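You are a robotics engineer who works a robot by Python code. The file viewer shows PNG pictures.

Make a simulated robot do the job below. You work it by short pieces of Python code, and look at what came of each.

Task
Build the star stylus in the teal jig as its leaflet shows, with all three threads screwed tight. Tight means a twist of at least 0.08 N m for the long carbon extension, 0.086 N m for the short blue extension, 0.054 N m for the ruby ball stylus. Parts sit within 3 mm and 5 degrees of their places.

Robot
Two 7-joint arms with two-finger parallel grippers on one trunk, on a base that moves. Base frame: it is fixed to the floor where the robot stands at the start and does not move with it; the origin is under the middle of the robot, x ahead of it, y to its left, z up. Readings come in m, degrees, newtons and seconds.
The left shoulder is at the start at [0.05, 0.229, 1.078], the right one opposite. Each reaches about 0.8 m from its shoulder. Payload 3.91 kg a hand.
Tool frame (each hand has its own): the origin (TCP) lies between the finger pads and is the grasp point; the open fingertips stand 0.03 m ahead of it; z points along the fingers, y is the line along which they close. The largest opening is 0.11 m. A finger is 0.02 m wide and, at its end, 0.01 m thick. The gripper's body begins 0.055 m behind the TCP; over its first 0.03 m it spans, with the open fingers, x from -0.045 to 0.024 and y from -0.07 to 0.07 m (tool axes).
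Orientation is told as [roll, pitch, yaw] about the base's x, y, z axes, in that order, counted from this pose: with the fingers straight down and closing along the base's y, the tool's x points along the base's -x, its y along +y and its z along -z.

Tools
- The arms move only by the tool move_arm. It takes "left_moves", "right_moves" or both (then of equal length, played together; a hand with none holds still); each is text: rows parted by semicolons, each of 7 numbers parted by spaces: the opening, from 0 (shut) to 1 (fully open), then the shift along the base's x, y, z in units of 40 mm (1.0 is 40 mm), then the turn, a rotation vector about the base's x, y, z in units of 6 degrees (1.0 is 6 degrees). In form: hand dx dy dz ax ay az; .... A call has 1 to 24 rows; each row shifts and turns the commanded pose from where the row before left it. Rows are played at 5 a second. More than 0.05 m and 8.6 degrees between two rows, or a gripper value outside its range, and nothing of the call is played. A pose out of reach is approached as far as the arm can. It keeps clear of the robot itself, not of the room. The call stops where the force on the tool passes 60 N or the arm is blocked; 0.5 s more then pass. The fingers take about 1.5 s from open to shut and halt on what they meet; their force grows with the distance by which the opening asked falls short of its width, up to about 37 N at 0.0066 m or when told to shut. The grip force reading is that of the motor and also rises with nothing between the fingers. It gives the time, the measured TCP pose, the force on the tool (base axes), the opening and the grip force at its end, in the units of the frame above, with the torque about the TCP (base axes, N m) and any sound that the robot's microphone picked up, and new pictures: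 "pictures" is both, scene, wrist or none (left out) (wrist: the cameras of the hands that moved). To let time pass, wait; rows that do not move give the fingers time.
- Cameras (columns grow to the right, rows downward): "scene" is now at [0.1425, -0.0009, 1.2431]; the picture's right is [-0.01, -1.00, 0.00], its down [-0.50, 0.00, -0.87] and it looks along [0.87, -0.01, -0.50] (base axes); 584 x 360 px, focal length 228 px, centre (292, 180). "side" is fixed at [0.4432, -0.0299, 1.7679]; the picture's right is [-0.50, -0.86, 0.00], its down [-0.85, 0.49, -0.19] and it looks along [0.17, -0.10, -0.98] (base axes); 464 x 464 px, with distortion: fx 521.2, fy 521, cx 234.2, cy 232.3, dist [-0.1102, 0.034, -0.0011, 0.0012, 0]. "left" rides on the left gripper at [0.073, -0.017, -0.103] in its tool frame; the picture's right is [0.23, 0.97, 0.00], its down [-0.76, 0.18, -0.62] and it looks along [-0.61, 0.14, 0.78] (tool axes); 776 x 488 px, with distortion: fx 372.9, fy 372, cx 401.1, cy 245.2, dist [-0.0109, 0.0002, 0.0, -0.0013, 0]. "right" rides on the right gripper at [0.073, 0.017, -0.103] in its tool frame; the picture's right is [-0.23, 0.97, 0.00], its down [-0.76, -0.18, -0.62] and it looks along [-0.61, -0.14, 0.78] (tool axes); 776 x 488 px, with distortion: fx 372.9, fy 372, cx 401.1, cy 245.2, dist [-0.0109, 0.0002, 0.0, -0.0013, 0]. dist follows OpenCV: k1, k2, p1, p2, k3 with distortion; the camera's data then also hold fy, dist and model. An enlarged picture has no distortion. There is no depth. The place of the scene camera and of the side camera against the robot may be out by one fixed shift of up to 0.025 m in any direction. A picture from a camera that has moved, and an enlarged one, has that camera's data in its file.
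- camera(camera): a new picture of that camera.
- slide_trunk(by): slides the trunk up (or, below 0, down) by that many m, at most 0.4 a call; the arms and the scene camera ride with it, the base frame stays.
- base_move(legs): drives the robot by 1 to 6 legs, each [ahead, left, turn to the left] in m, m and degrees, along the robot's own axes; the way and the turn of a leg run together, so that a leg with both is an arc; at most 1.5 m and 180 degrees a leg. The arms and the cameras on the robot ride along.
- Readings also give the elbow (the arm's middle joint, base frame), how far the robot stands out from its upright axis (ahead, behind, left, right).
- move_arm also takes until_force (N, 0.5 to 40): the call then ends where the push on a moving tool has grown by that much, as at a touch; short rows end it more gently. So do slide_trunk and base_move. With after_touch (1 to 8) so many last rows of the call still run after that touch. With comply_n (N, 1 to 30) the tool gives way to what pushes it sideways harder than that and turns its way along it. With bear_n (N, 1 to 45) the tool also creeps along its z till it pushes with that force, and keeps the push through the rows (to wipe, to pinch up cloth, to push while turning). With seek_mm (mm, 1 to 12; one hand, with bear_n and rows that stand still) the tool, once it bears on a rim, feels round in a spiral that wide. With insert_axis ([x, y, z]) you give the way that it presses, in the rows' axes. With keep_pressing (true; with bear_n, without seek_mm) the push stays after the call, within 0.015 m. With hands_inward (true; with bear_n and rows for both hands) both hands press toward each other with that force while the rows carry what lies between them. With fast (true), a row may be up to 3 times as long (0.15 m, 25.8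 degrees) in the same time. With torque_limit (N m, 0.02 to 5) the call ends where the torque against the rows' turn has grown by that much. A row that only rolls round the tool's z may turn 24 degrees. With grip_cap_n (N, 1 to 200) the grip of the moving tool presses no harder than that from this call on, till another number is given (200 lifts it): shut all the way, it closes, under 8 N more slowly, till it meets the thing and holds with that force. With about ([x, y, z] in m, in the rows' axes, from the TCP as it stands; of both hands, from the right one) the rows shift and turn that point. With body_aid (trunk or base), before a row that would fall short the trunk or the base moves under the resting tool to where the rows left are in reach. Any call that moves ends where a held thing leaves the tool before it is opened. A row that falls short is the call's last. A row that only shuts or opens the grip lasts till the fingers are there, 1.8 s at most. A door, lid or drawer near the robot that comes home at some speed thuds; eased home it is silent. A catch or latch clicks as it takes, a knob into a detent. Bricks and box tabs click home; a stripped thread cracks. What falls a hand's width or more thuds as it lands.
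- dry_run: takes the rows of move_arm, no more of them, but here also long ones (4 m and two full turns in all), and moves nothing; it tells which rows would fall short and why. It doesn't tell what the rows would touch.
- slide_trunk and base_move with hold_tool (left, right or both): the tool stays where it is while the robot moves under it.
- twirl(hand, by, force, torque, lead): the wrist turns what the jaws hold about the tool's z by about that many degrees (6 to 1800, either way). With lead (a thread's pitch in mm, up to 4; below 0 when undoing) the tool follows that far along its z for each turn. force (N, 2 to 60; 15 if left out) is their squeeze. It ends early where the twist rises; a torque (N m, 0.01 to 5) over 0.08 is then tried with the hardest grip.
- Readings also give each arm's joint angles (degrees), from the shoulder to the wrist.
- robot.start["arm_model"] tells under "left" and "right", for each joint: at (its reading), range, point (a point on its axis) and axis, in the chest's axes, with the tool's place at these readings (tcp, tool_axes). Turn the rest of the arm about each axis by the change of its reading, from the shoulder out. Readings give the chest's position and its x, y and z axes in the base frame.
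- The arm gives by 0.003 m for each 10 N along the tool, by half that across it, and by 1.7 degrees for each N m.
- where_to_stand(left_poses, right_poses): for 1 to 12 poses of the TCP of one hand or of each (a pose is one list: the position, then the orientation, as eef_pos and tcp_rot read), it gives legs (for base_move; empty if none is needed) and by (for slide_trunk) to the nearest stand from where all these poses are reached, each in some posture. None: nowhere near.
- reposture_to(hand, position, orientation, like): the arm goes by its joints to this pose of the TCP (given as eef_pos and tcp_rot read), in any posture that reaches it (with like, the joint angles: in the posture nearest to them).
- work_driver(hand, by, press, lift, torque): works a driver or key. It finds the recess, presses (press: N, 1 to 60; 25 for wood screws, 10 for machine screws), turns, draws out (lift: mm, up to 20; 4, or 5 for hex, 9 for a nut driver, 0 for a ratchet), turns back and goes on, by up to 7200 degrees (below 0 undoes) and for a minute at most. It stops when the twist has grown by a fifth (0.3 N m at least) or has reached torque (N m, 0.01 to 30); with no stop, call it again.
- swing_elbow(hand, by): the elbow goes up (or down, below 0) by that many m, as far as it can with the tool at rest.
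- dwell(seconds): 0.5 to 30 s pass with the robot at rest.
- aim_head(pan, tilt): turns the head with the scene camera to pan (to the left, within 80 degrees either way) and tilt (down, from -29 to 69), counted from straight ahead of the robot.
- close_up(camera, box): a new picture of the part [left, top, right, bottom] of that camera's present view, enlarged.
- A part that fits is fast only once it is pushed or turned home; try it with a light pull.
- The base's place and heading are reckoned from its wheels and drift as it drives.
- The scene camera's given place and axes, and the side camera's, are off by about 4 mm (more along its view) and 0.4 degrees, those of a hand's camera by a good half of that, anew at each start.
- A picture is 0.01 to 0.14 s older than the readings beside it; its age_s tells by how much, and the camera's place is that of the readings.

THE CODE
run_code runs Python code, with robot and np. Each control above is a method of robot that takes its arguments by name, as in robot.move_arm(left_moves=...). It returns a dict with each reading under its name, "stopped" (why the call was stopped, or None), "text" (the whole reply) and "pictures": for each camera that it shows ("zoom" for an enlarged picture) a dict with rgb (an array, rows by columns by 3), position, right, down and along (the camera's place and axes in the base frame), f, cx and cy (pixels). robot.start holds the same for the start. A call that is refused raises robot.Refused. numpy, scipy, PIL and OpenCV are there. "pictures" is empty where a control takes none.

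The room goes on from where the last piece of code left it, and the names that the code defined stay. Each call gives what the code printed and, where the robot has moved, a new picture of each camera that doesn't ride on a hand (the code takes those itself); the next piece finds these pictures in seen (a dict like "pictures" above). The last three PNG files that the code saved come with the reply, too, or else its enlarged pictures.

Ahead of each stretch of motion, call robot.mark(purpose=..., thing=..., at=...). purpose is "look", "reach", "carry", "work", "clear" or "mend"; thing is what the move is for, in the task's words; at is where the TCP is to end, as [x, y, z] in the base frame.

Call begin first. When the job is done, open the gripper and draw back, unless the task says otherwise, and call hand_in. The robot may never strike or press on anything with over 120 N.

Request:
begin()

```text
The code runs in /workdir/runs/start0.
time_s: 0.0
left_eef_pos: [0.3279, 0.1286, 1.1025]
left_tcp_rot: [0.0, 0.1, 0.0]
left_force: [-0.3, -0.8, 0.8]
left_torque: [0.01, -0.02, 0.01]
left_grip_width: 0.11
left_gripper_force: 0.1
left_joint angles: [110.7, 37.5, -70.2, 114.1, 120.2, -111.0, 85.3]
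left_elbow: [0.2866, 0.401, 1.1745]
right_eef_pos: [0.3146, -0.1594, 1.1206]
right_tcp_rot: [0.0, 0.0, 0.0]
right_force: [-0.3, -0.7, -0.2]
right_torque: [-0.02, 0.01, -0.02]
right_grip_width: 0.1101
right_gripper_force: 0.0
right_joint angles: [110.8, 42.2, -65.8, 115.8, -56.5, 115.2, -95.3]
right_elbow: [0.2725, -0.4218, 1.1685]
trunk travel left (down, up): [-0.298, 0.205]
robot x, y, heading: [-0.0009, -0.0007, -0.2]
stands out: [0.373, 0.295, 0.469, 0.492]
chest position: [-0.0008, -0.0011, 1.0783]
chest axes: [[1.0, 0.0, 0.0], [0.0, 1.0, 0.0], [0.0, 0.0, 1.0]]
head pan, tilt: [-0.5, 29.8]
at 0 s; pictures: scene, side
```

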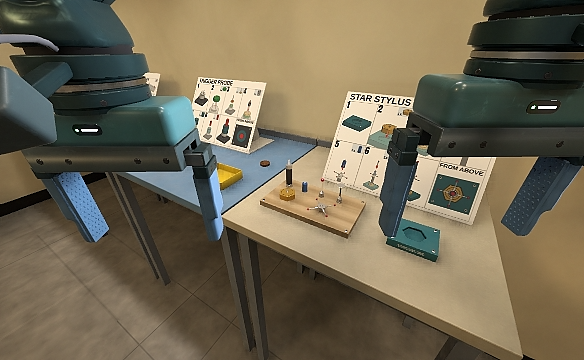

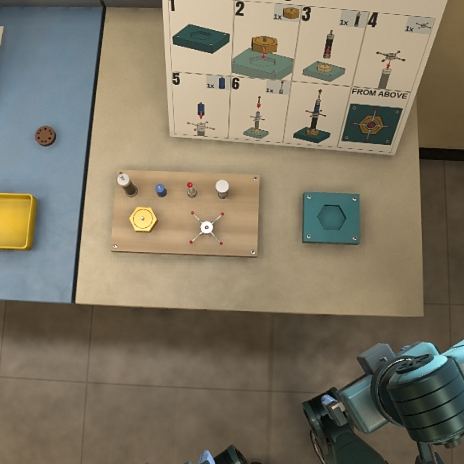

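```python
from PIL import Image
def sv(p,name):
    Image.fromarray(p['rgb']).save(name)
print(robot.start.keys())
print(robot.start['arm_model'])
r=robot.close_up(camera='side',box=[155,0,445,160]); sv(r['pictures']['zoom'],'a.png'); print(r['text'])
r=robot.close_up(camera='side',box=[100,150,270,270]); sv(r['pictures']['zoom'],'b.png'); print(r['text'])
r=robot.close_up(camera='scene',box=[310,80,500,230]); sv(r['pictures']['zoom'],'c.png'); print(r['text'])
```

```text
dict_keys(['stopped', 'text', 'time_s', 'left_eef_pos', 'left_tcp_rot', 'left_force', 'left_torque', 'left_grip_width', 'left_gripper_force', 'left_joint angles', 'left_elbow', 'right_eef_pos', 'right_tcp_rot', 'right_force', 'right_torque', 'right_grip_width', 'right_gripper_force', 'right_joint angles', 'right_elbow', 'trunk travel left (down, up)', 'robot x, y, heading', 'stands out', 'chest position', 'chest axes', 'head pan, tilt', 'pictures', 'arm_model'])
{'left': {'at': [110.74, 37.51, -70.21, 114.13, 120.16, -111.04, 85.32], 'range': [[-66.0, 170.0], [-23.0, 147.0], [-147.0, 147.0], [2.0, 144.0], [-164.0, 164.0], [-115.0, 115.0], [-172.0, 172.0]], 'point': [[0.05, 0.1646, 0.0], [0.05, 0.229, 0.0], [0.119, 0.2856, 0.0261], [0.2883, 0.4028, 0.0975], [0.3126, 0.3185, 0.1413], [0.3281, 0.1288, 0.2146], [0.3281, 0.1288, 0.1596]], 'axis': [[0.0, -1.0, 0.0], [-0.3541, 0.0, 0.9352], [-0.7419, -0.6089, -0.2809], [0.526, -0.2686, -0.8069], [-0.0762, 0.9301, -0.3593], [-0.9967, -0.0816, 0.0001], [0.0001, 0.0002, 1.0]], 'slides': [False, False, False, False, False, False, False], 'tcp': [0.3281, 0.1287, 0.0246], 'tool_axes': [[-1.0, -0.0001, 0.0001], [-0.0001, 1.0, -0.0002], [-0.0001, -0.0002, -1.0]]}, 'right': {'at': [110.84, 42.22, -65.85, 115.84, -56.52, 115.16, -95.28], 'range': [[-66.0, 170.0], [-23.0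, 147.0], [-147.0, 147.0], [2.0, 144.0], [-164.0, 164.0], [-115.0, 115.0], [-172.0, 172.0]], 'point': [[0.05, -0.1646, 0.0], [0.05, -0.229, 0.0], [0.1144, -0.2915, 0.0245], [0.2731, -0.4238, 0.0937], [0.2973, -0.3435, 0.1445], [0.3142, -0.1597, 0.2313], [0.3142, -0.1596, 0.1763]], 'axis': [[0.0, -1.0, 0.0], [0.3558, 0.0, -0.9346], [0.6921, -0.6719, 0.2635], [-0.5816, -0.303, 0.755], [0.083, 0.9011, 0.4256], [-0.9958, 0.0915, 0.0004], [-0.0004, 0.0005, -1.0]], 'slides': [False, False, False, False, False, False, False], 'tcp': [0.3141, -0.1596, 0.0413], 'tool_axes': [[-1.0, -0.0006, 0.0004], [-0.0006, 1.0, 0.0005], [-0.0004, 0.0005, -1.0]]}}
1.55 times; it has an f, cx and cy of its own
2.71 times; it has an f, cx and cy of its own
2.40 times; it has an f, cx and cy of its own
at 0 s; pictures: a.png, b.png, c.png
```

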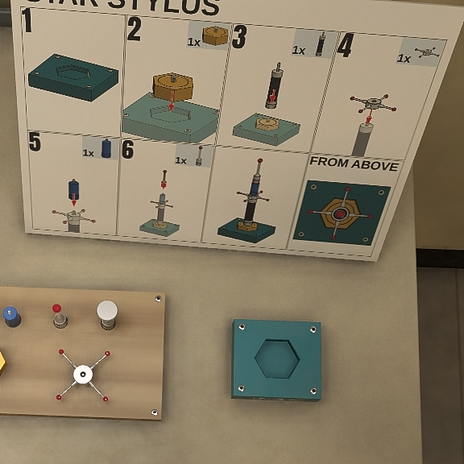

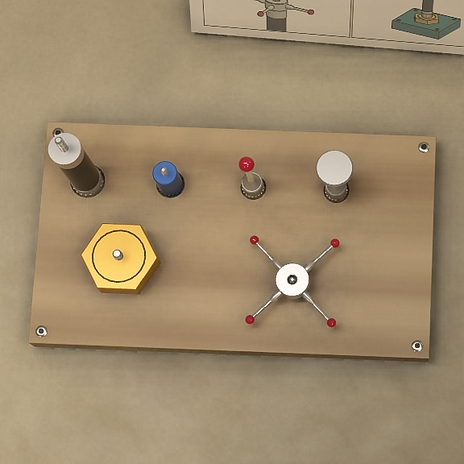

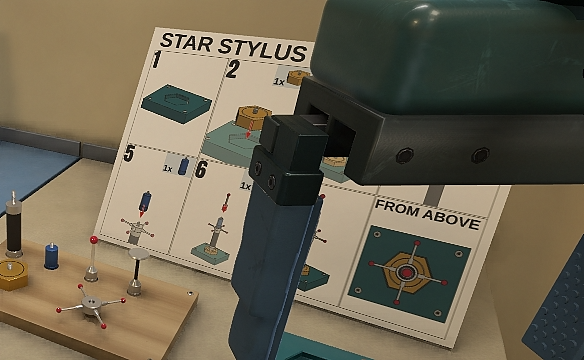

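```python
def zoom(cam,box,name=None,scale=1):
    r=robot.close_up(camera=cam,box=box); p=r['pictures']['zoom']
    if name:
        im=Image.fromarray(p['rgb'])
        if scale!=1: im=im.resize((int(im.width*scale),int(im.height*scale)),Image.LANCZOS)
        im.save(name)
    return p
ims=[zoom('side',b)['rgb'] for b in ([160,0,240,80],[225,0,305,80],[295,5,375,85],[355,10,440,95],[163,70,238,145],[225,70,300,145],[280,75,355,150],[332,80,412,160])]
Image.fromarray(np.vstack([np.hstack(ims[:2]),np.hstack(ims[2:4])])).save('a.png')
Image.fromarray(np.vstack([np.hstack(ims[4:6]),np.hstack(ims[6:8])])).save('b.png')
p=zoom('scene',[255,155,375,245],'c.png',2)
print({k:v for k,v in p.items() if k!='rgb'},p['rgb'].shape)
print({k:v for k,v in robot.start['pictures']['side'].items() if k!='rgb'})
print({k:v for k,v in robot.start['pictures']['scene'].items() if k!='rgb'})
```

```text
{'position': array([ 1.4250e-01, -9.0000e-04,  1.2431e+00]), 'right': array([-0.0079, -1.    ,  0.    ]), 'down': array([-0.4977,  0.0039, -0.8674]), 'along': array([ 0.8673, -0.0069, -0.4977]), 'f': 911.5, 'cx': 200.0, 'cy': 100.0, 'age_s': 0.028} (360, 584, 3)
{'position': array([ 0.4432, -0.0299,  1.7679]), 'right': array([-0.5029, -0.8643,  0.    ]), 'down': array([-0.8481,  0.4935, -0.1928]), 'along': array([ 0.1666, -0.097 , -0.9812]), 'f': 521.2, 'cx': 234.2, 'cy': 232.3, 'fy': 521.0, 'dist': array([-0.1102,  0.034 , -0.0011,  0.0012,  0.    ]), 'model': 'radial', 'age_s': 0.114}
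{'position': array([ 1.4250e-01, -9.0000e-04,  1.2431e+00]), 'right': array([-0.0079, -1.    ,  0.    ]), 'down': array([-0.4977,  0.0039, -0.8674]), 'along': array([ 0.8673, -0.0069, -0.4977]), 'f': 227.9, 'cx': 292.0, 'cy': 180.0, 'age_s': 0.028}
at 0 s; pictures: a.png, b.png, c.png
```

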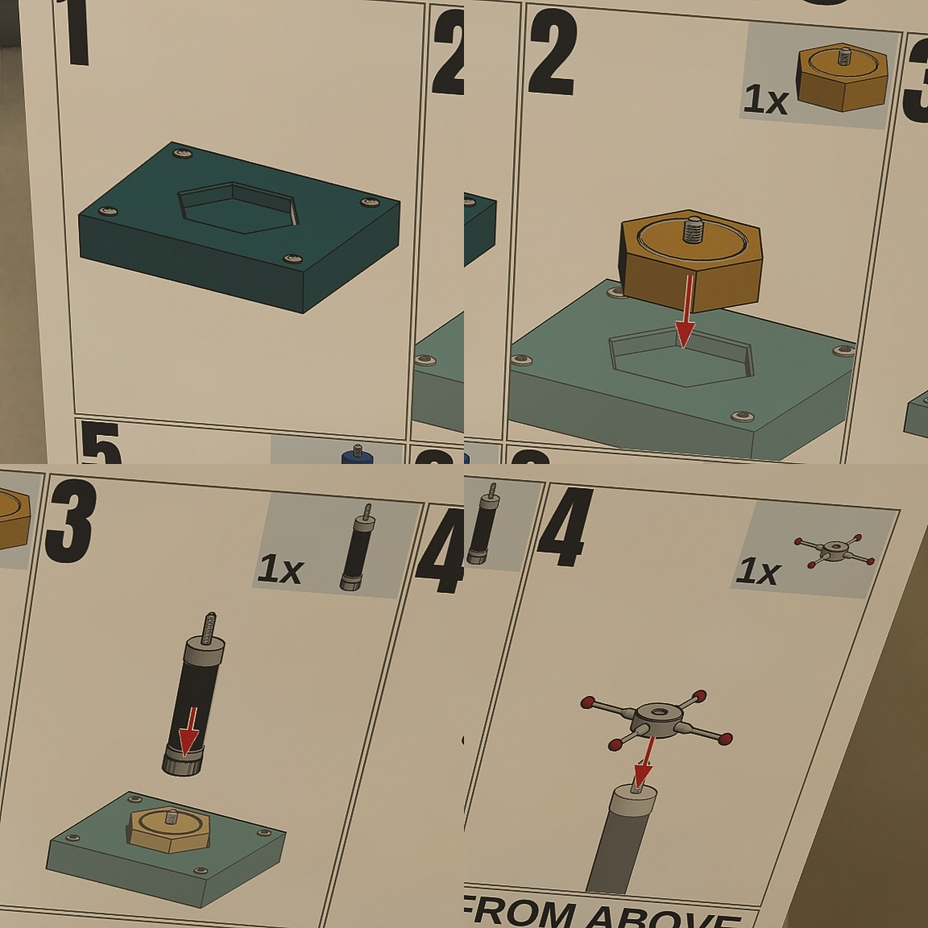

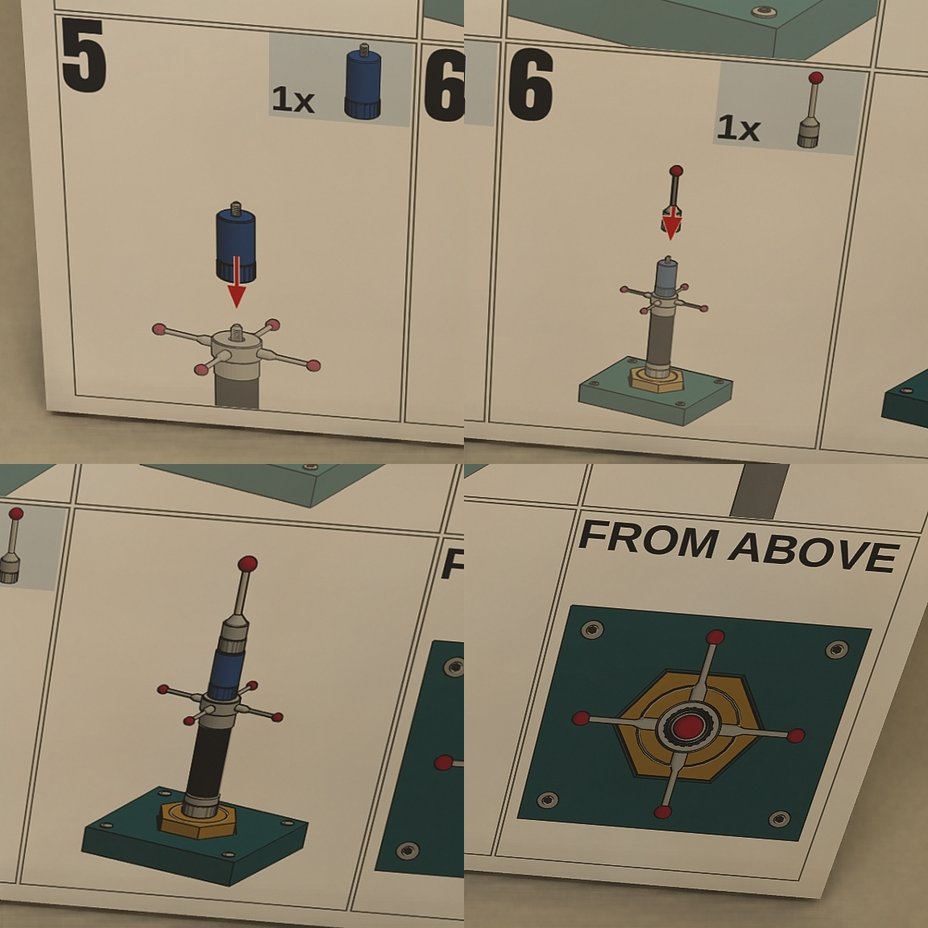

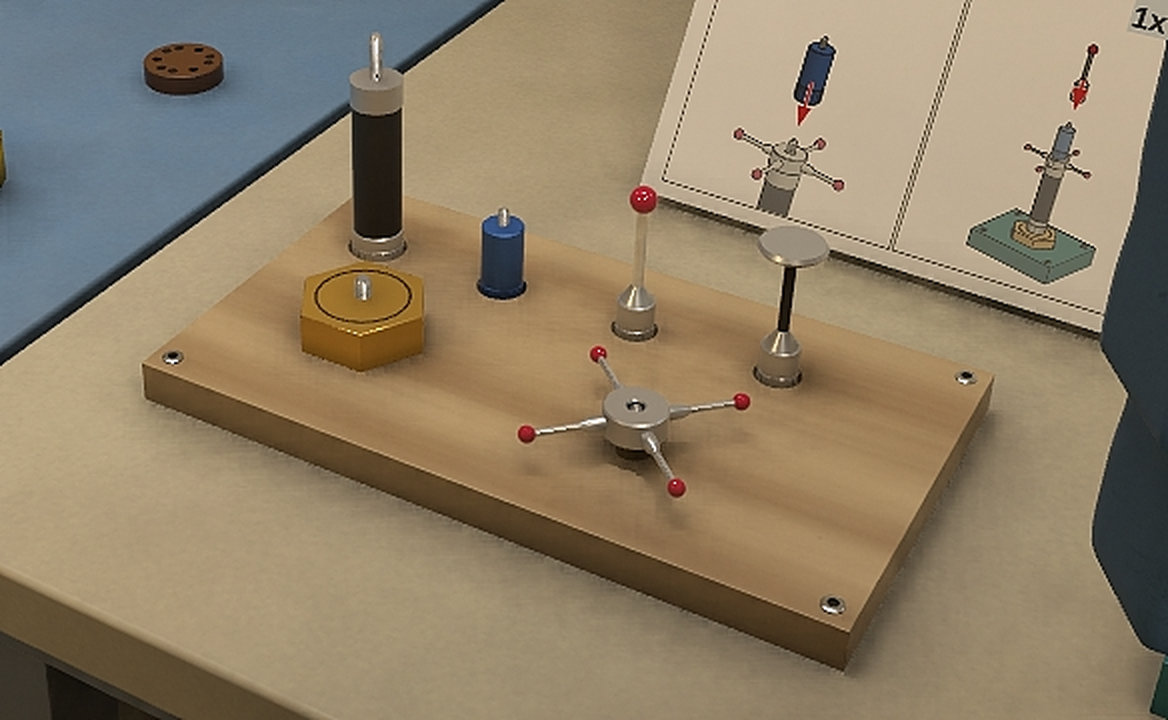

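```python
pl=robot.camera(camera='left')['pictures']['left']; pr=robot.camera(camera='right')['pictures']['right']
Image.fromarray(np.vstack([pl['rgb'],pr['rgb']])).save('a.png')
print({k:v for k,v in pr.items() if k!='rgb'})
zs1=zoom('side',[105,160,185,240]); zs2=zoom('side',[175,170,260,255]); zs3=zoom('side',[292,178,372,258])
Image.fromarray(np.hstack([zs1['rgb'],zs2['rgb']])).resize((1856,928),Image.LANCZOS).save('b.png')
Image.fromarray(zs3['rgb']).resize((928,928),Image.LANCZOS).save('c.png')
for z in (zs1,zs2,zs3): print({k:v for k,v in z.items() if k!='rgb'})
```

```text
{'position': array([ 0.2412, -0.1427,  1.2235]), 'right': array([2.264e-01, 9.741e-01, 8.000e-04]), 'down': array([ 0.7615, -0.1775,  0.6233]), 'along': array([ 0.6073, -0.1405, -0.782 ]), 'f': 372.9, 'cx': 401.1, 'cy': 245.2, 'fy': 372.0, 'dist': array([-0.0109,  0.0002,  0.    , -0.0013,  0.    ]), 'model': 'radial', 'age_s': 0.026}
{'position': array([ 0.4432, -0.0299,  1.7679]), 'right': array([-0.5029, -0.8643,  0.    ]), 'down': array([-0.8481,  0.4935, -0.1928]), 'along': array([ 0.1666, -0.097 , -0.9812]), 'f': 2978.9, 'cx': 745.4, 'cy': 418.1, 'age_s': 0.114}
{'position': array([ 0.4432, -0.0299,  1.7679]), 'right': array([-0.5029, -0.8643,  0.    ]), 'down': array([-0.8481,  0.4935, -0.1928]), 'along': array([ 0.1666, -0.097 , -0.9812]), 'f': 2835.2, 'cx': 323.2, 'cy': 340.0, 'age_s': 0.114}
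{'position': array([ 0.4432, -0.0299,  1.7679]), 'right': array([-0.5029, -0.8643,  0.    ]), 'down': array([-0.8481,  0.4935, -0.1928]), 'along': array([ 0.1666, -0.097 , -0.9812]), 'f': 2988.3, 'cx': -332.0, 'cy': 314.4, 'age_s': 0.114}
at 0 s; pictures: a.png, b.png, c.png
```

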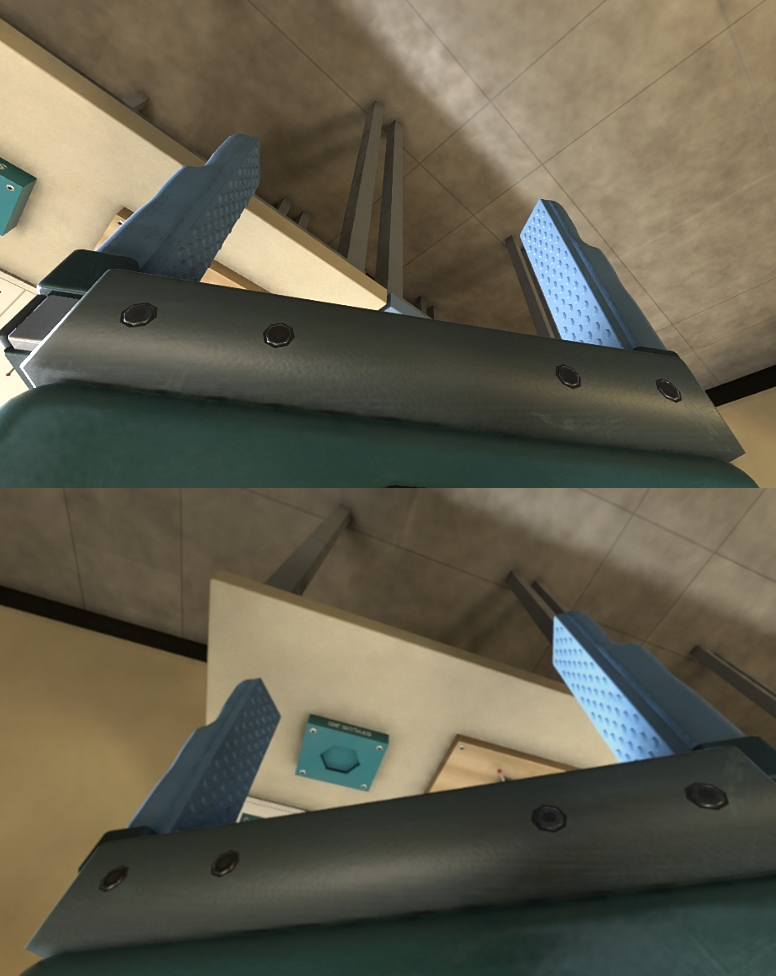

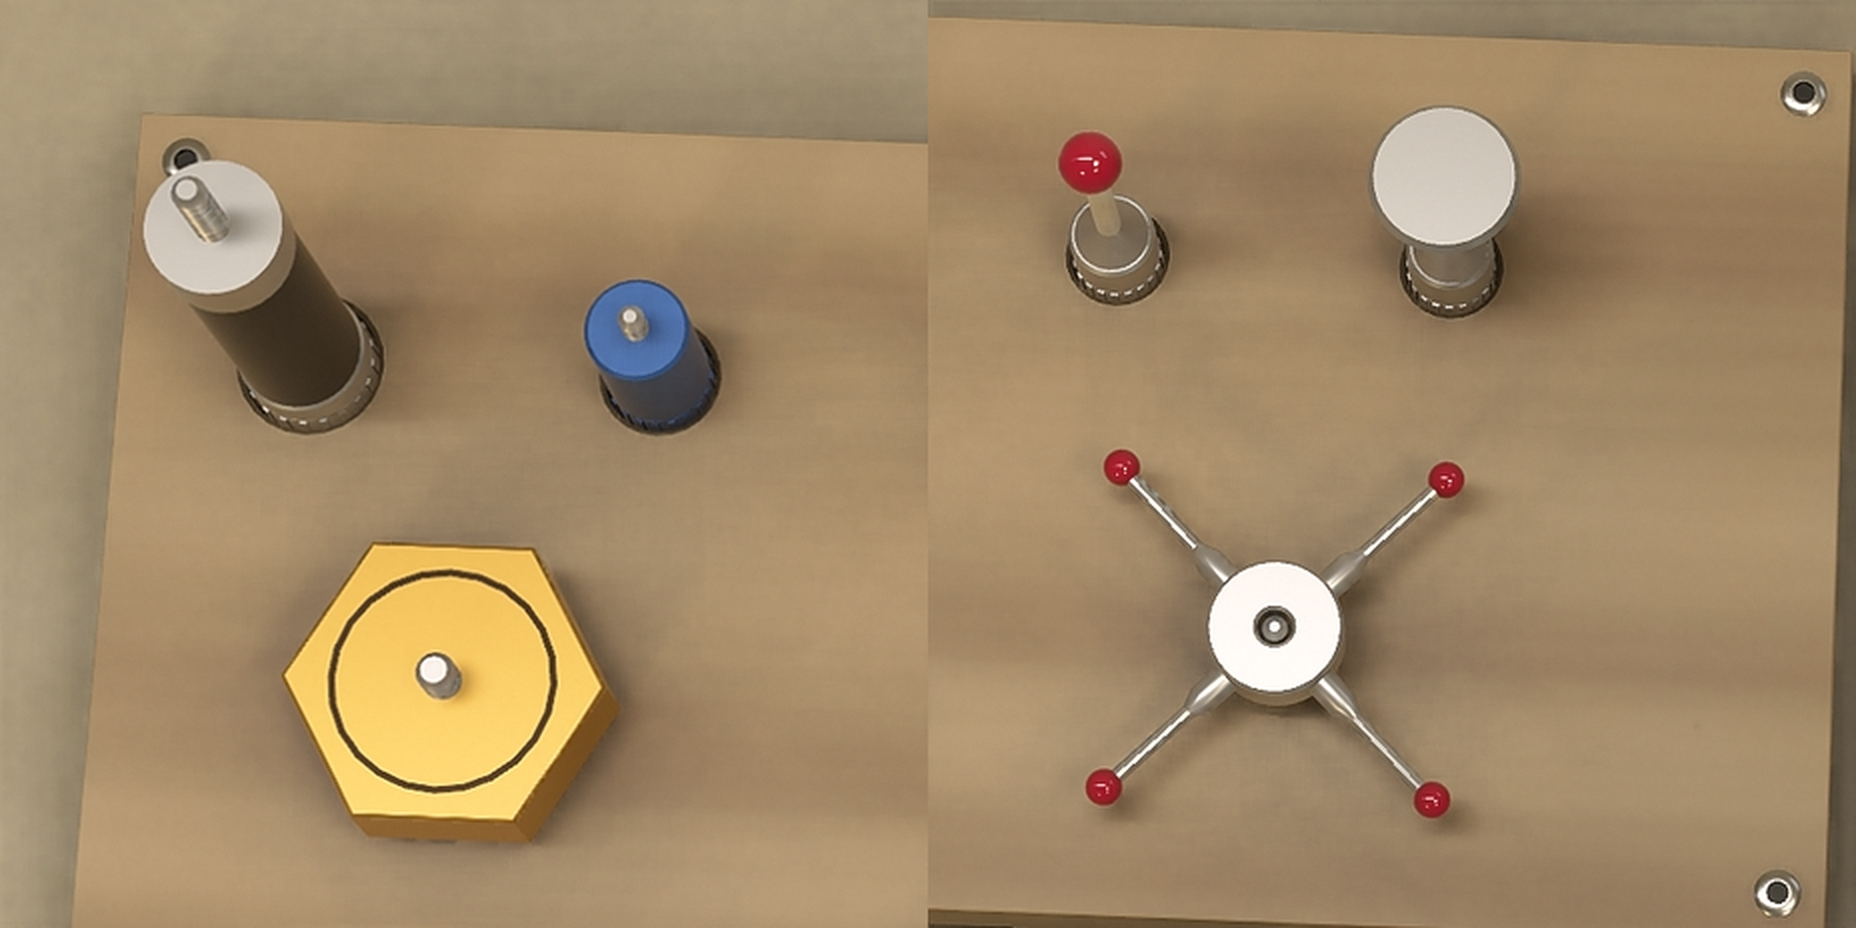

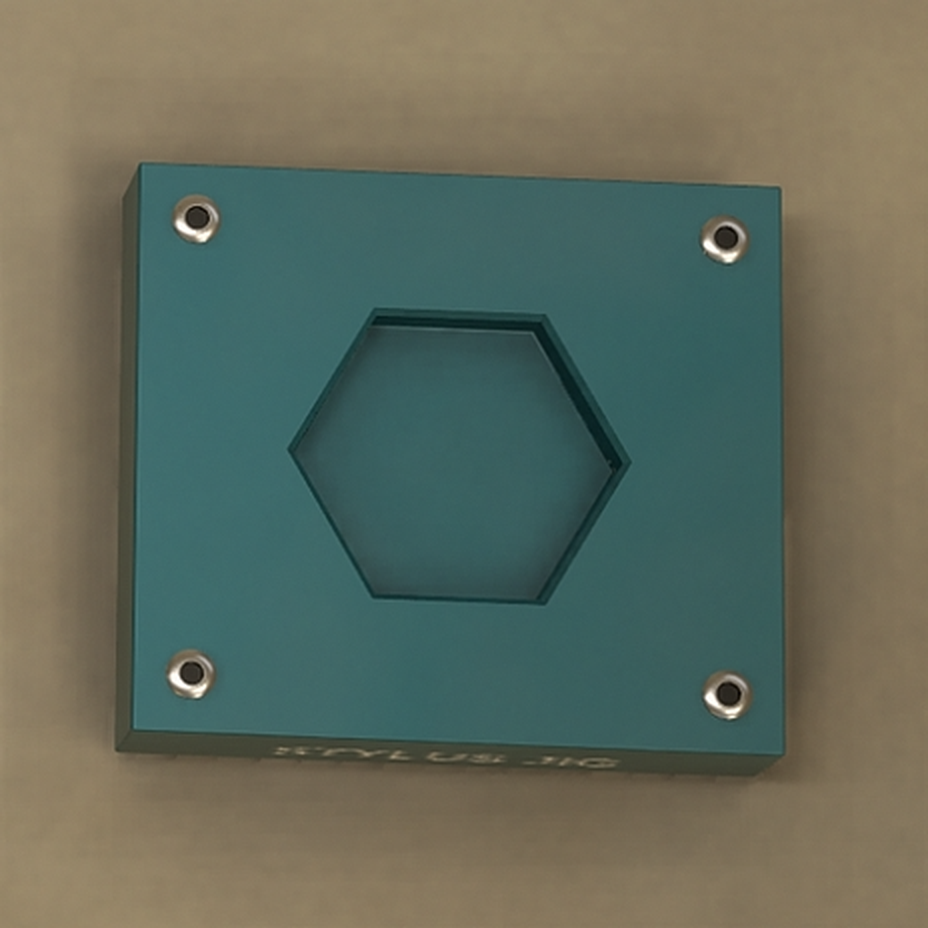

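```python
import cv2
np.set_printoptions(precision=4,suppress=True,linewidth=150)
def camR(p):
    M=np.array([p['right'],p['down'],p['along']],float)
    U,_,Vt=np.linalg.svd(M); return U@Vt
def ray(p,u,v):
    f=p['f']; fy=p.get('fy',f)
    if p.get('dist') is not None:
        K=np.array([[f,0,p['cx']],[0,fy,p['cy']],[0,0,1]])
        x,y=cv2.undistortPoints(np.array([[[u,v]]],float),K,np.array(p['dist']))[0,0]
    else: x,y=(u-p['cx'])/f,(v-p['cy'])/fy
    d=camR(p).T@np.array([x,y,1.]); return np.array(p['position'],float),d/np.linalg.norm(d)
def onz(p,u,v,z):
    o,d=ray(p,u,v); return o+d*(z-o[2])/d[2]
def proj(p,X):
    c=camR(p)@(np.array(X)-p['position']); x,y=c[0]/c[2],c[1]/c[2]
    f=p['f']; fy=p.get('fy',f)
    if p.get('dist') is not None:
        k1,k2,p1,p2,k3=p['dist']; r2=x*x+y*y; k=1+k1*r2+k2*r2*r2+k3*r2**3
        x,y=x*k+2*p1*x*y+p2*(r2+2*x*x),y*k+p1*(r2+2*y*y)+2*p2*x*y
    return np.array([f*x+p['cx'],fy*y+p['cy']])
def tri(rays):
    A=np.zeros((3,3));b=np.zeros(3)
    for o,d in rays:
        M=np.eye(3)-np.outer(d,d);A+=M;b+=M@o
    X=np.linalg.solve(A,b)
    return X,[float(np.round(np.linalg.norm(np.cross(X-o,d))*1000,2)) for o,d in rays]
zc1=p
pairs={'ruby':((zs2,1090-928,162),(643,199)),'starA':((zs2,1122-928,467),(598,354)),'starB':((zs2,1446-928,479),(741,401)),'starC':((zs2,1431-928,800),(676,488)),'starD':((zs2,1103-928,787),(526,433)),
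'starhub':((zs2,1274-928,626),(636,406)),'scrBR':((zs2,1777-928,891),(832,603)),'scrTR':((zs2,1804-928,92),(966,375)),
'hexstud':((zs1,433,668),(362,279)),'carbstud':((zs1,185,189),(376,36)),'bluestud':((zs1,630,317),(503,211)),'carbtop':((zs1,213,227),(376,79)),'bluetop':((zs1,635,329),(503,223)),'hextop':((zs1,442,681),(363,296))}
for k,(a,b) in pairs.items():
    print(k,*tri([ray(a[0],a[1]/2,a[2]/2),ray(zc1,b[0]/2,b[1]/2)]))
zc2=zoom('scene',[370,205,470,267],'a.png',2)
zr1=zoom('right',[280,210,410,315],'b.png',2)
zr2=zoom('right',[420,230,560,318],'c.png',2)
```

```text
ruby [ 0.6937 -0.0898  0.9268] [0.31, 0.31]
starA [ 0.6594 -0.0726  0.8852] [0.5, 0.5]
starB [ 0.6315 -0.1167  0.8854] [0.85, 0.85]
starC [ 0.5878 -0.089   0.8843] [1.06, 1.06]
starD [ 0.6157 -0.0447  0.8846] [0.65, 0.65]
starhub [ 0.6237 -0.0808  0.8893] [0.79, 0.79]
scrBR [ 0.549  -0.1303  0.8723] [1.25, 1.25]
scrTR [ 0.6606 -0.2009  0.8748] [0.89, 0.89]
hexstud [0.6938 0.0083 0.8943] [0.06, 0.06]
carbstud [0.7527 0.0029 0.9623] [0.19, 0.19]
bluestud [ 0.7235 -0.0435  0.9049] [0.04, 0.04]
carbtop [0.7523 0.0029 0.945 ] [0.31, 0.31]
bluetop [ 0.723  -0.0434  0.9   ] [0.18, 0.18]
hextop [0.6933 0.0081 0.8874] [0.12, 0.12]
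at 0 s; pictures: a.png, b.png, c.png
```

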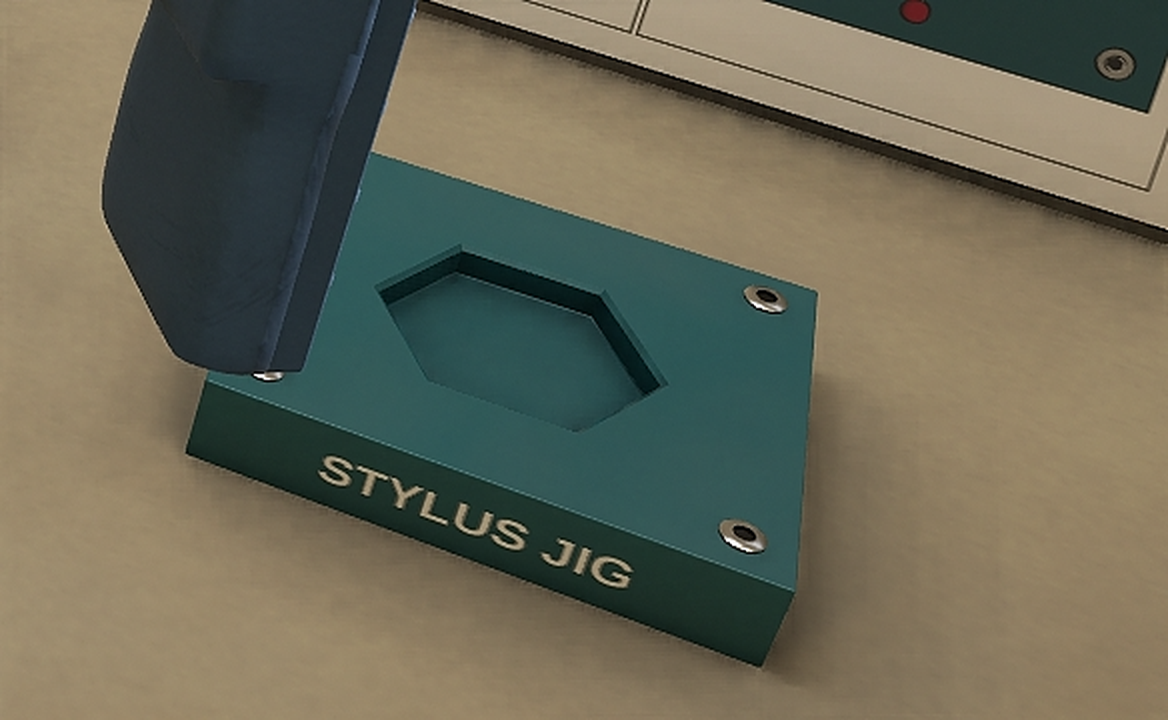

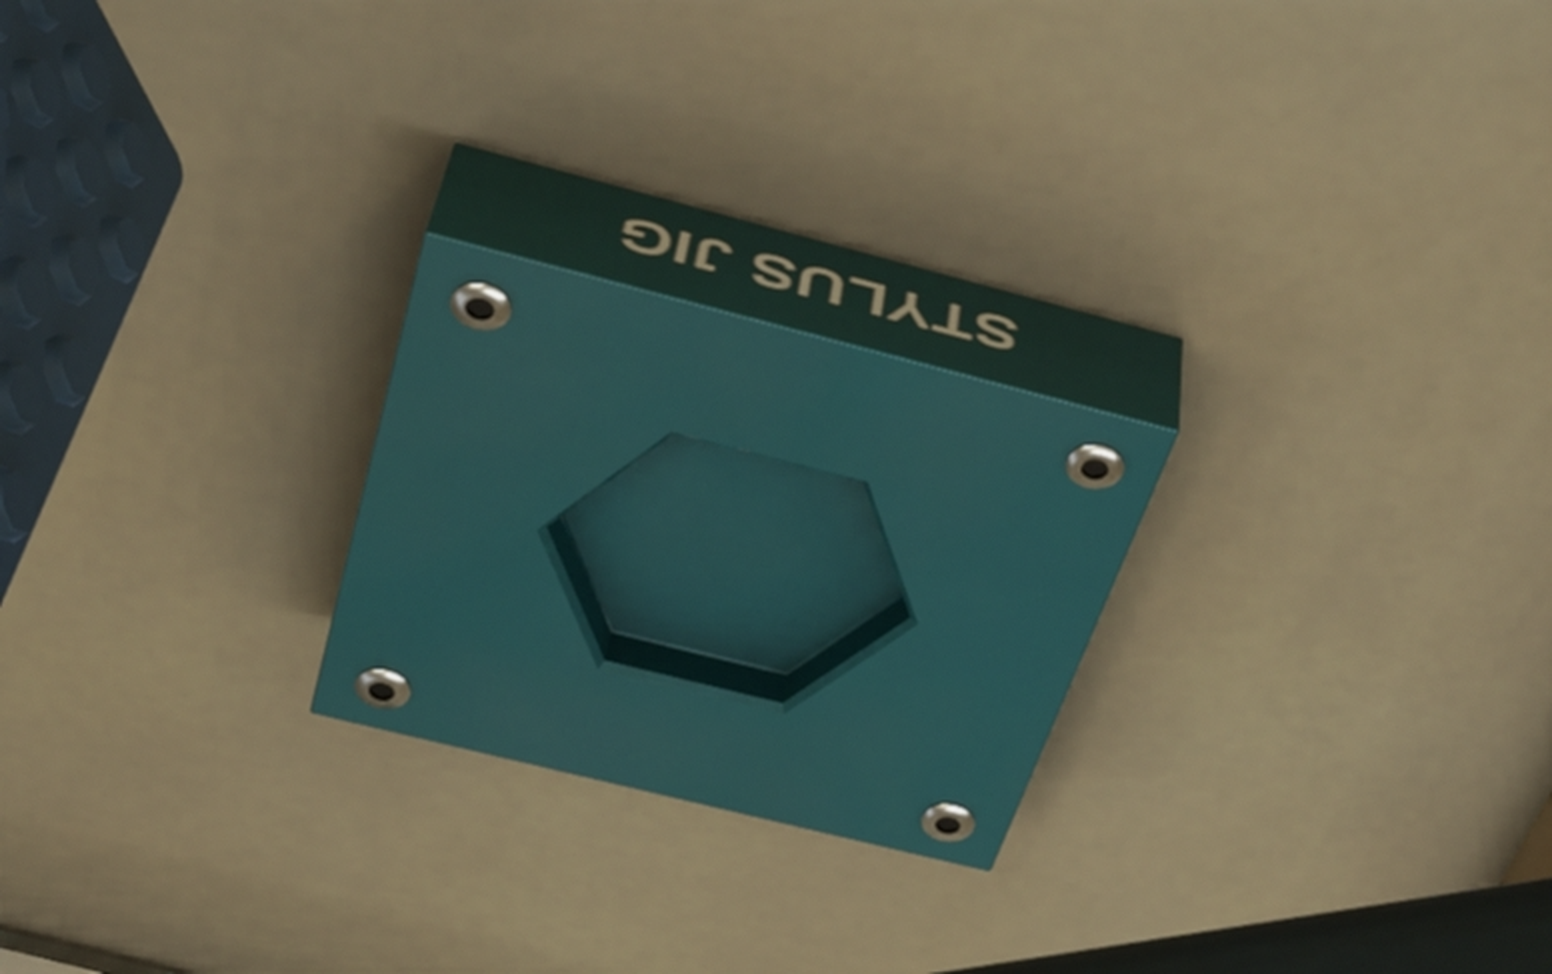

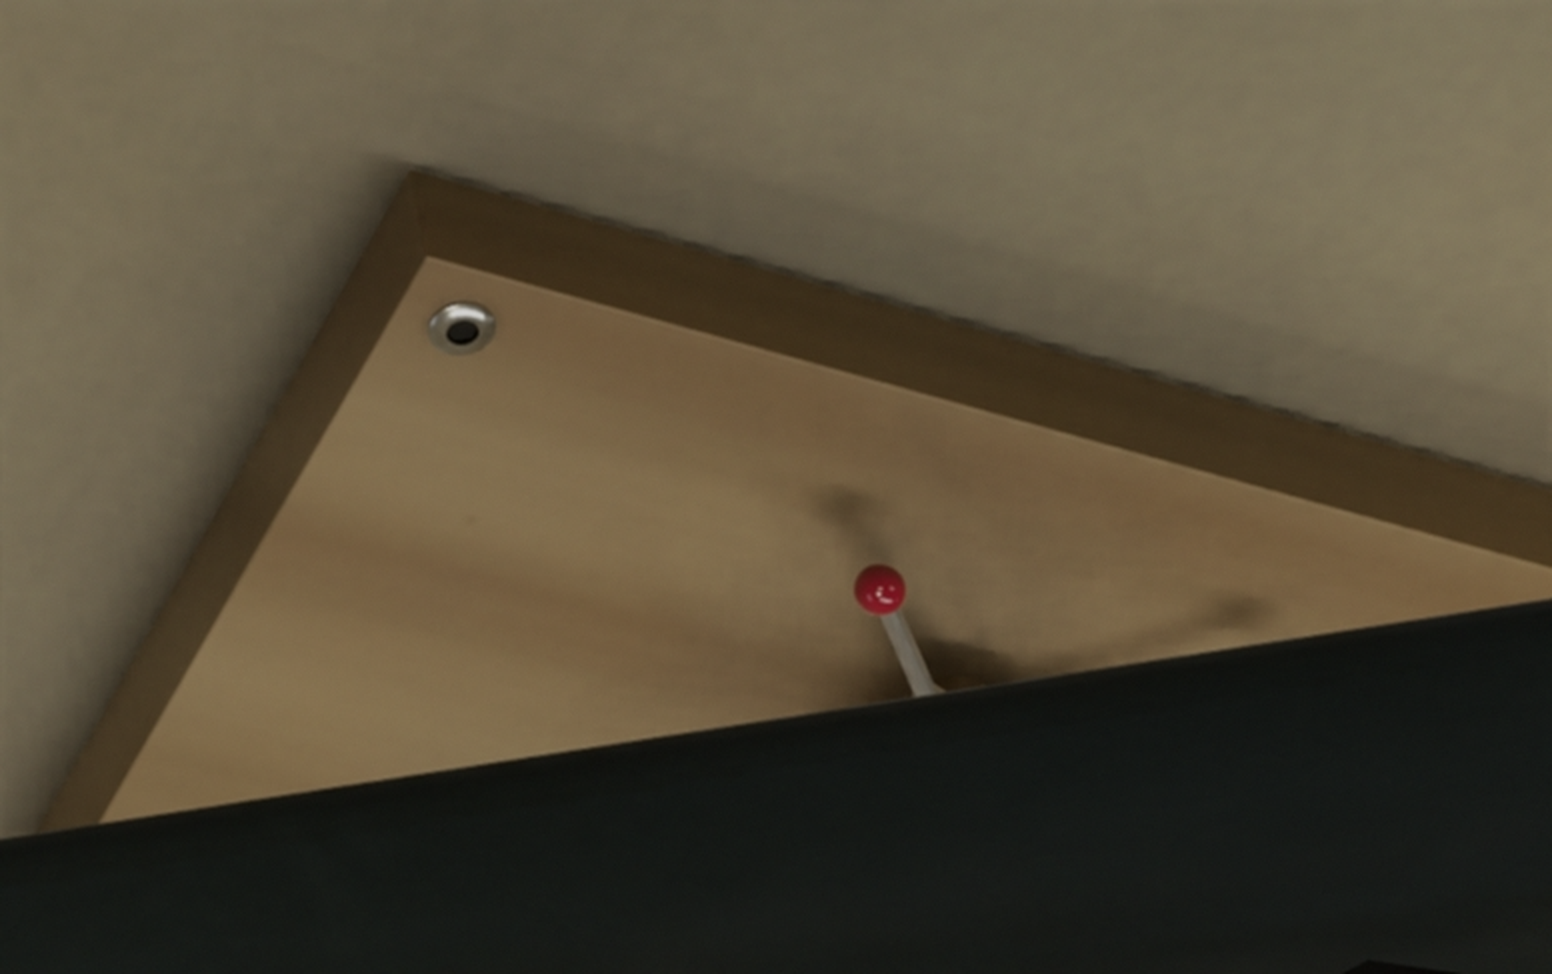

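```python
J={'FR':((784,754),(794,591),(427,233)),'FL':((132,730),(206,380),(1178,431)),'BR':((780,187),(818,292),(311,711)),
'sFR':((728,693),(744,532),(480,308)),'sBR':((726,237),(766,296),(381,691)),
'hL':((288,449),(374,287),(918,622)),'hBL':((374,308),(461,245),(786,712)),'hBR':((546,314),(606,291),(598,667)),'hR':((631,462),(668,384),(538,529)),'hFR':((546,604),(578,432),(671,432)),'hFL':((372,597),(428,379),(867,482)),
'pBL':((371,325),(457,273),(788,673)),'pBR':((535,331),(592,316),(611,631)),'tFR':((757,776),(762,667),(456,144)),'tFL':((115,750),(186,452),(1182,338))}
for k,(a,b,c) in J.items():
    ra,rb,rc=ray(zs3,a[0]/2,a[1]/2),ray(zc2,b[0]/2,b[1]/2),ray(zr1,c[0]/2,c[1]/2)
    print(k,*tri([ra,rb]),*tri([ra,rc]))
print(tri([ray(zs2,(1777-928)/2,891/2),ray(zr2,461/2,332/2)]))
print(tri([ray(zs2,(1431-928)/2,800/2),ray(zr2,880/2,589/2)]))
ps=robot.start['pictures']['side']
for n,uv in {'tableFR':(423,316),'tableFL':(76,303),'tableBR':(419,100),'leafL':(170,137),'leafR':(395,154),'blueF':(0,299)}.items(): print(n,onz(ps,*uv,0.856))
pc=robot.start['pictures']['scene']
```

```text
FR [ 0.4666 -0.2992  0.8777] [2.01, 2.01] [ 0.4664 -0.2997  0.8844] [4.29, 4.29]
FL [ 0.5198 -0.216   0.8767] [1.79, 1.79] [ 0.5199 -0.2181  0.8813] [4.65, 4.65]
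BR [ 0.5415 -0.3464  0.8785] [1.83, 1.83] [ 0.5406 -0.347   0.8837] [4.11, 4.11]
sFR [ 0.4787 -0.2965  0.8793] [2.04, 2.04] [ 0.4784 -0.2974  0.8849] [4.34, 4.34]
sBR [ 0.5389 -0.3343  0.8798] [1.66, 1.66] [ 0.5381 -0.3353  0.885 ] [4.21, 4.21]
hL [ 0.5448 -0.2593  0.8773] [1.65, 1.65] [ 0.5445 -0.261   0.882 ] [4.35, 4.35]
hBL [ 0.557  -0.2823  0.8775] [1.63, 1.63] [ 0.5564 -0.2837  0.8825] [4.22, 4.22]
hBR [ 0.5427 -0.3047  0.8779] [1.82, 1.82] [ 0.5421 -0.3058  0.8829] [4.26, 4.26]
hR [ 0.5165 -0.3033  0.8782] [1.81, 1.81] [ 0.516  -0.3043  0.8836] [4.29, 4.29]
hFR [ 0.5045 -0.2802  0.8779] [1.71, 1.71] [ 0.5041 -0.2816  0.8834] [4.4, 4.4]
hFL [ 0.5187 -0.2582  0.8777] [1.86, 1.86] [ 0.5185 -0.2598  0.8825] [4.48, 4.48]
pBL [ 0.5557 -0.2824  0.8711] [1.76, 1.76] [ 0.5552 -0.2838  0.876 ] [4.26, 4.26]
pBR [ 0.5421 -0.3034  0.8718] [1.64, 1.64] [ 0.5414 -0.3047  0.8768] [4.21, 4.21]
tFR [ 0.4663 -0.2994  0.8587] [1.99, 1.99] [ 0.4661 -0.2997  0.8659] [4.16, 4.16]
tFL [ 0.5201 -0.2162  0.8573] [1.85, 1.85] [ 0.5203 -0.2183  0.8615] [4.6, 4.6]
(array([ 0.5497, -0.1333,  0.876 ]), [4.57, 4.57])
(array([ 0.5885, -0.0921,  0.8876]), [4.47, 4.47])
tableFR [ 0.3017 -0.331   0.856 ]
tableFL [0.6284 0.1845 0.856 ]
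tableBR [ 0.6432 -0.5555  0.856 ]
leafL [ 0.8142 -0.1076  0.856 ]
leafR [ 0.5759 -0.453   0.856 ]
blueF [0.7032 0.3021 0.856 ]
at 0 s; pictures: none, as the robot has not moved
```

```python
th=np.radians(-32.5); U=np.array([np.cos(th),np.sin(th),0]); W=np.array([-np.sin(th),np.cos(th),0])
def uw(X): return np.array([U@X,W@X,X[2]])
for P,uv in ((pl,(376,103)),(pl,(395,122)),(pr,(345,510-488)),(pr,(514,574-488)),(pl,(143,97))):
    X=onz(P,*uv,0); print(X,uw(X))
poses=[[0.693,0.015,0.91,0,0,-2.5],[0.752,0.01,0.94,0,0,-32],[0.752,0.01,1.0,0,0,-32],[0.624,-0.075,0.91,0,0,-32],[0.53,-0.275,0.91,0,0,-2.5],[0.53,-0.275,1.06,0,0,-32],[0.53,-0.275,1.03,0,0,-90],[0.53,-0.275,1.03,0,0,40]]
print(robot.where_to_stand(right_poses=poses)['text'])
for d in (0.05,0.1,0.15,0.2):
    print(d,robot.where_to_stand(right_poses=poses+[[0.752+d*U[0],0.01+d*U[1],0.94,0,0,-32]])['text'])
zoom('right',[520,100,700,290],'a.png',1); zoom('right',[130,170,320,350],'b.png',1); zoom('scene',[20,130,240,266],'c.png',2)
```

```text
[0.6465 0.1206 0.    ] [0.4804 0.449  0.    ]
[0.6927 0.1924 0.    ] [0.4808 0.5345 0.    ]
[ 0.3623 -0.3332  0.    ] [ 0.4846 -0.0863  0.    ]
[0.6481 0.1279 0.    ] [0.4779 0.4561 0.    ]
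[ 0.792  -0.5977  0.    ] [ 0.9891 -0.0785  0.    ]
legs: [[0.225, 0.15, 0.0]]
by: 0.0
0.05 legs: [[0.3, 0.15, 0.0]]
by: 0.0
0.1 legs: [[0.3, 0.15, 0.0]]
by: 0.0
0.15 legs: [[0.3, 0.15, 0.0]]
by: 0.0
0.2 legs: [[0.3, 0.15, 0.0], [0.0, 0.0, 15.0]]
by: 0.1
at 0 s; pictures: scene, side, a.png, b.png, c.png
```

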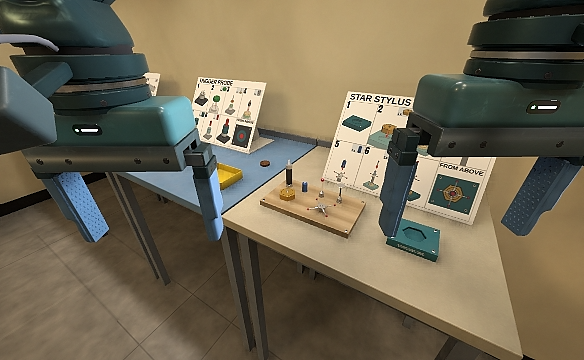

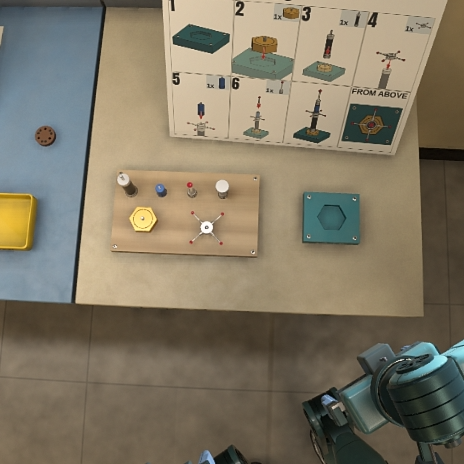

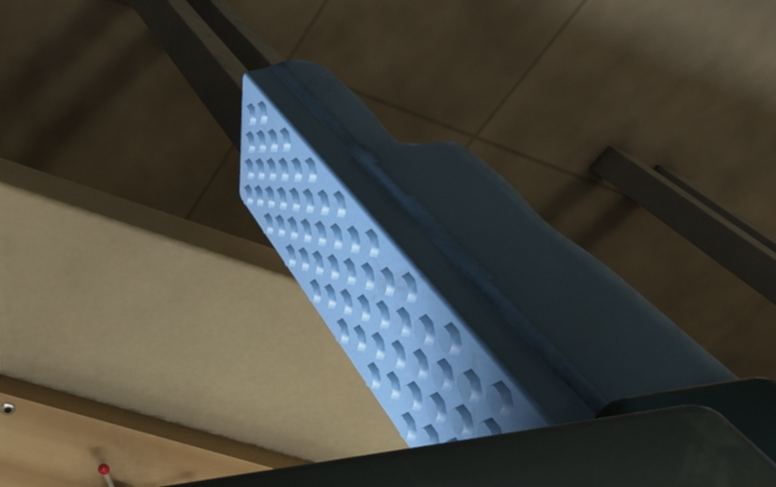

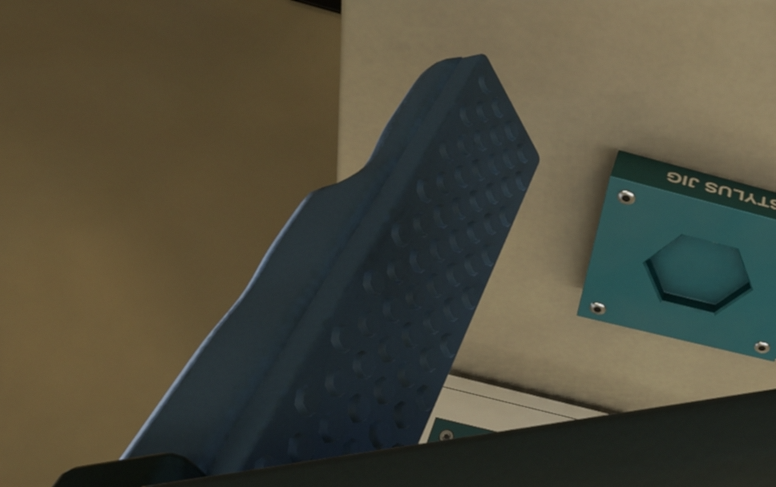

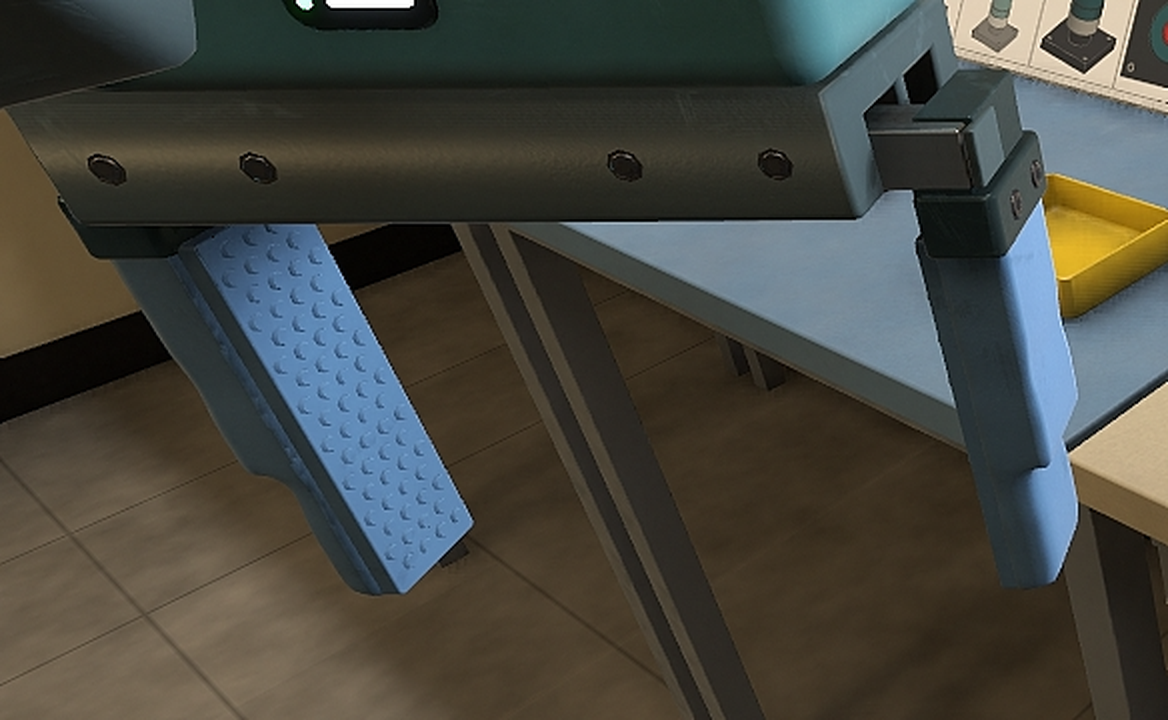

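```python
zs4=zoom('side',[100,205,180,285])
robot.mark(purpose='reach',thing='hex base on the tray',at=[0.515,-0.068,1.12])
r=robot.base_move(legs=[[0.235,0.22,-18]]); print(r['text'])
last=r
P1=robot.camera(camera='right')['pictures']['right']; sv(P1,'a.png')
```

```text
time_s: 2.8
left_eef_pos: [0.6152, 0.2005, 1.1019]
left_tcp_rot: [-0.1, 0.0, -18.1]
left_force: [0.5, 0.3, -0.2]
left_torque: [0.01, -0.04, 0.01]
left_grip_width: 0.11
left_gripper_force: 0.2
left_joint angles: [110.7, 37.5, -70.2, 114.1, 120.2, -111.0, 85.3]
left_elbow: [0.6611, 0.4704, 1.1748]
right_eef_pos: [0.5121, -0.0705, 1.1195]
right_tcp_rot: [0.0, 0.0, -18.0]
right_force: [-0.9, -0.2, 1.4]
right_torque: [-0.03, 0.01, 0.0]
right_grip_width: 0.1101
right_gripper_force: 0.0
right_joint angles: [110.8, 42.2, -65.8, 115.8, -56.5, 115.2, -95.3]
right_elbow: [0.3912, -0.3089, 1.1706]
trunk travel left (down, up): [-0.298, 0.205]
robot x, y, heading: [0.2643, 0.1813, -18.3]
stands out: [0.373, 0.295, 0.469, 0.492]
chest position: [0.2611, 0.1788, 1.0775]
chest axes: [[0.9506, -0.3105, -0.0001], [0.3105, 0.9506, -0.0001], [0.0001, 0.0001, 1.0]]
head pan, tilt: [-0.5, 29.8]
at 3 s; pictures: scene, side, a.png
```

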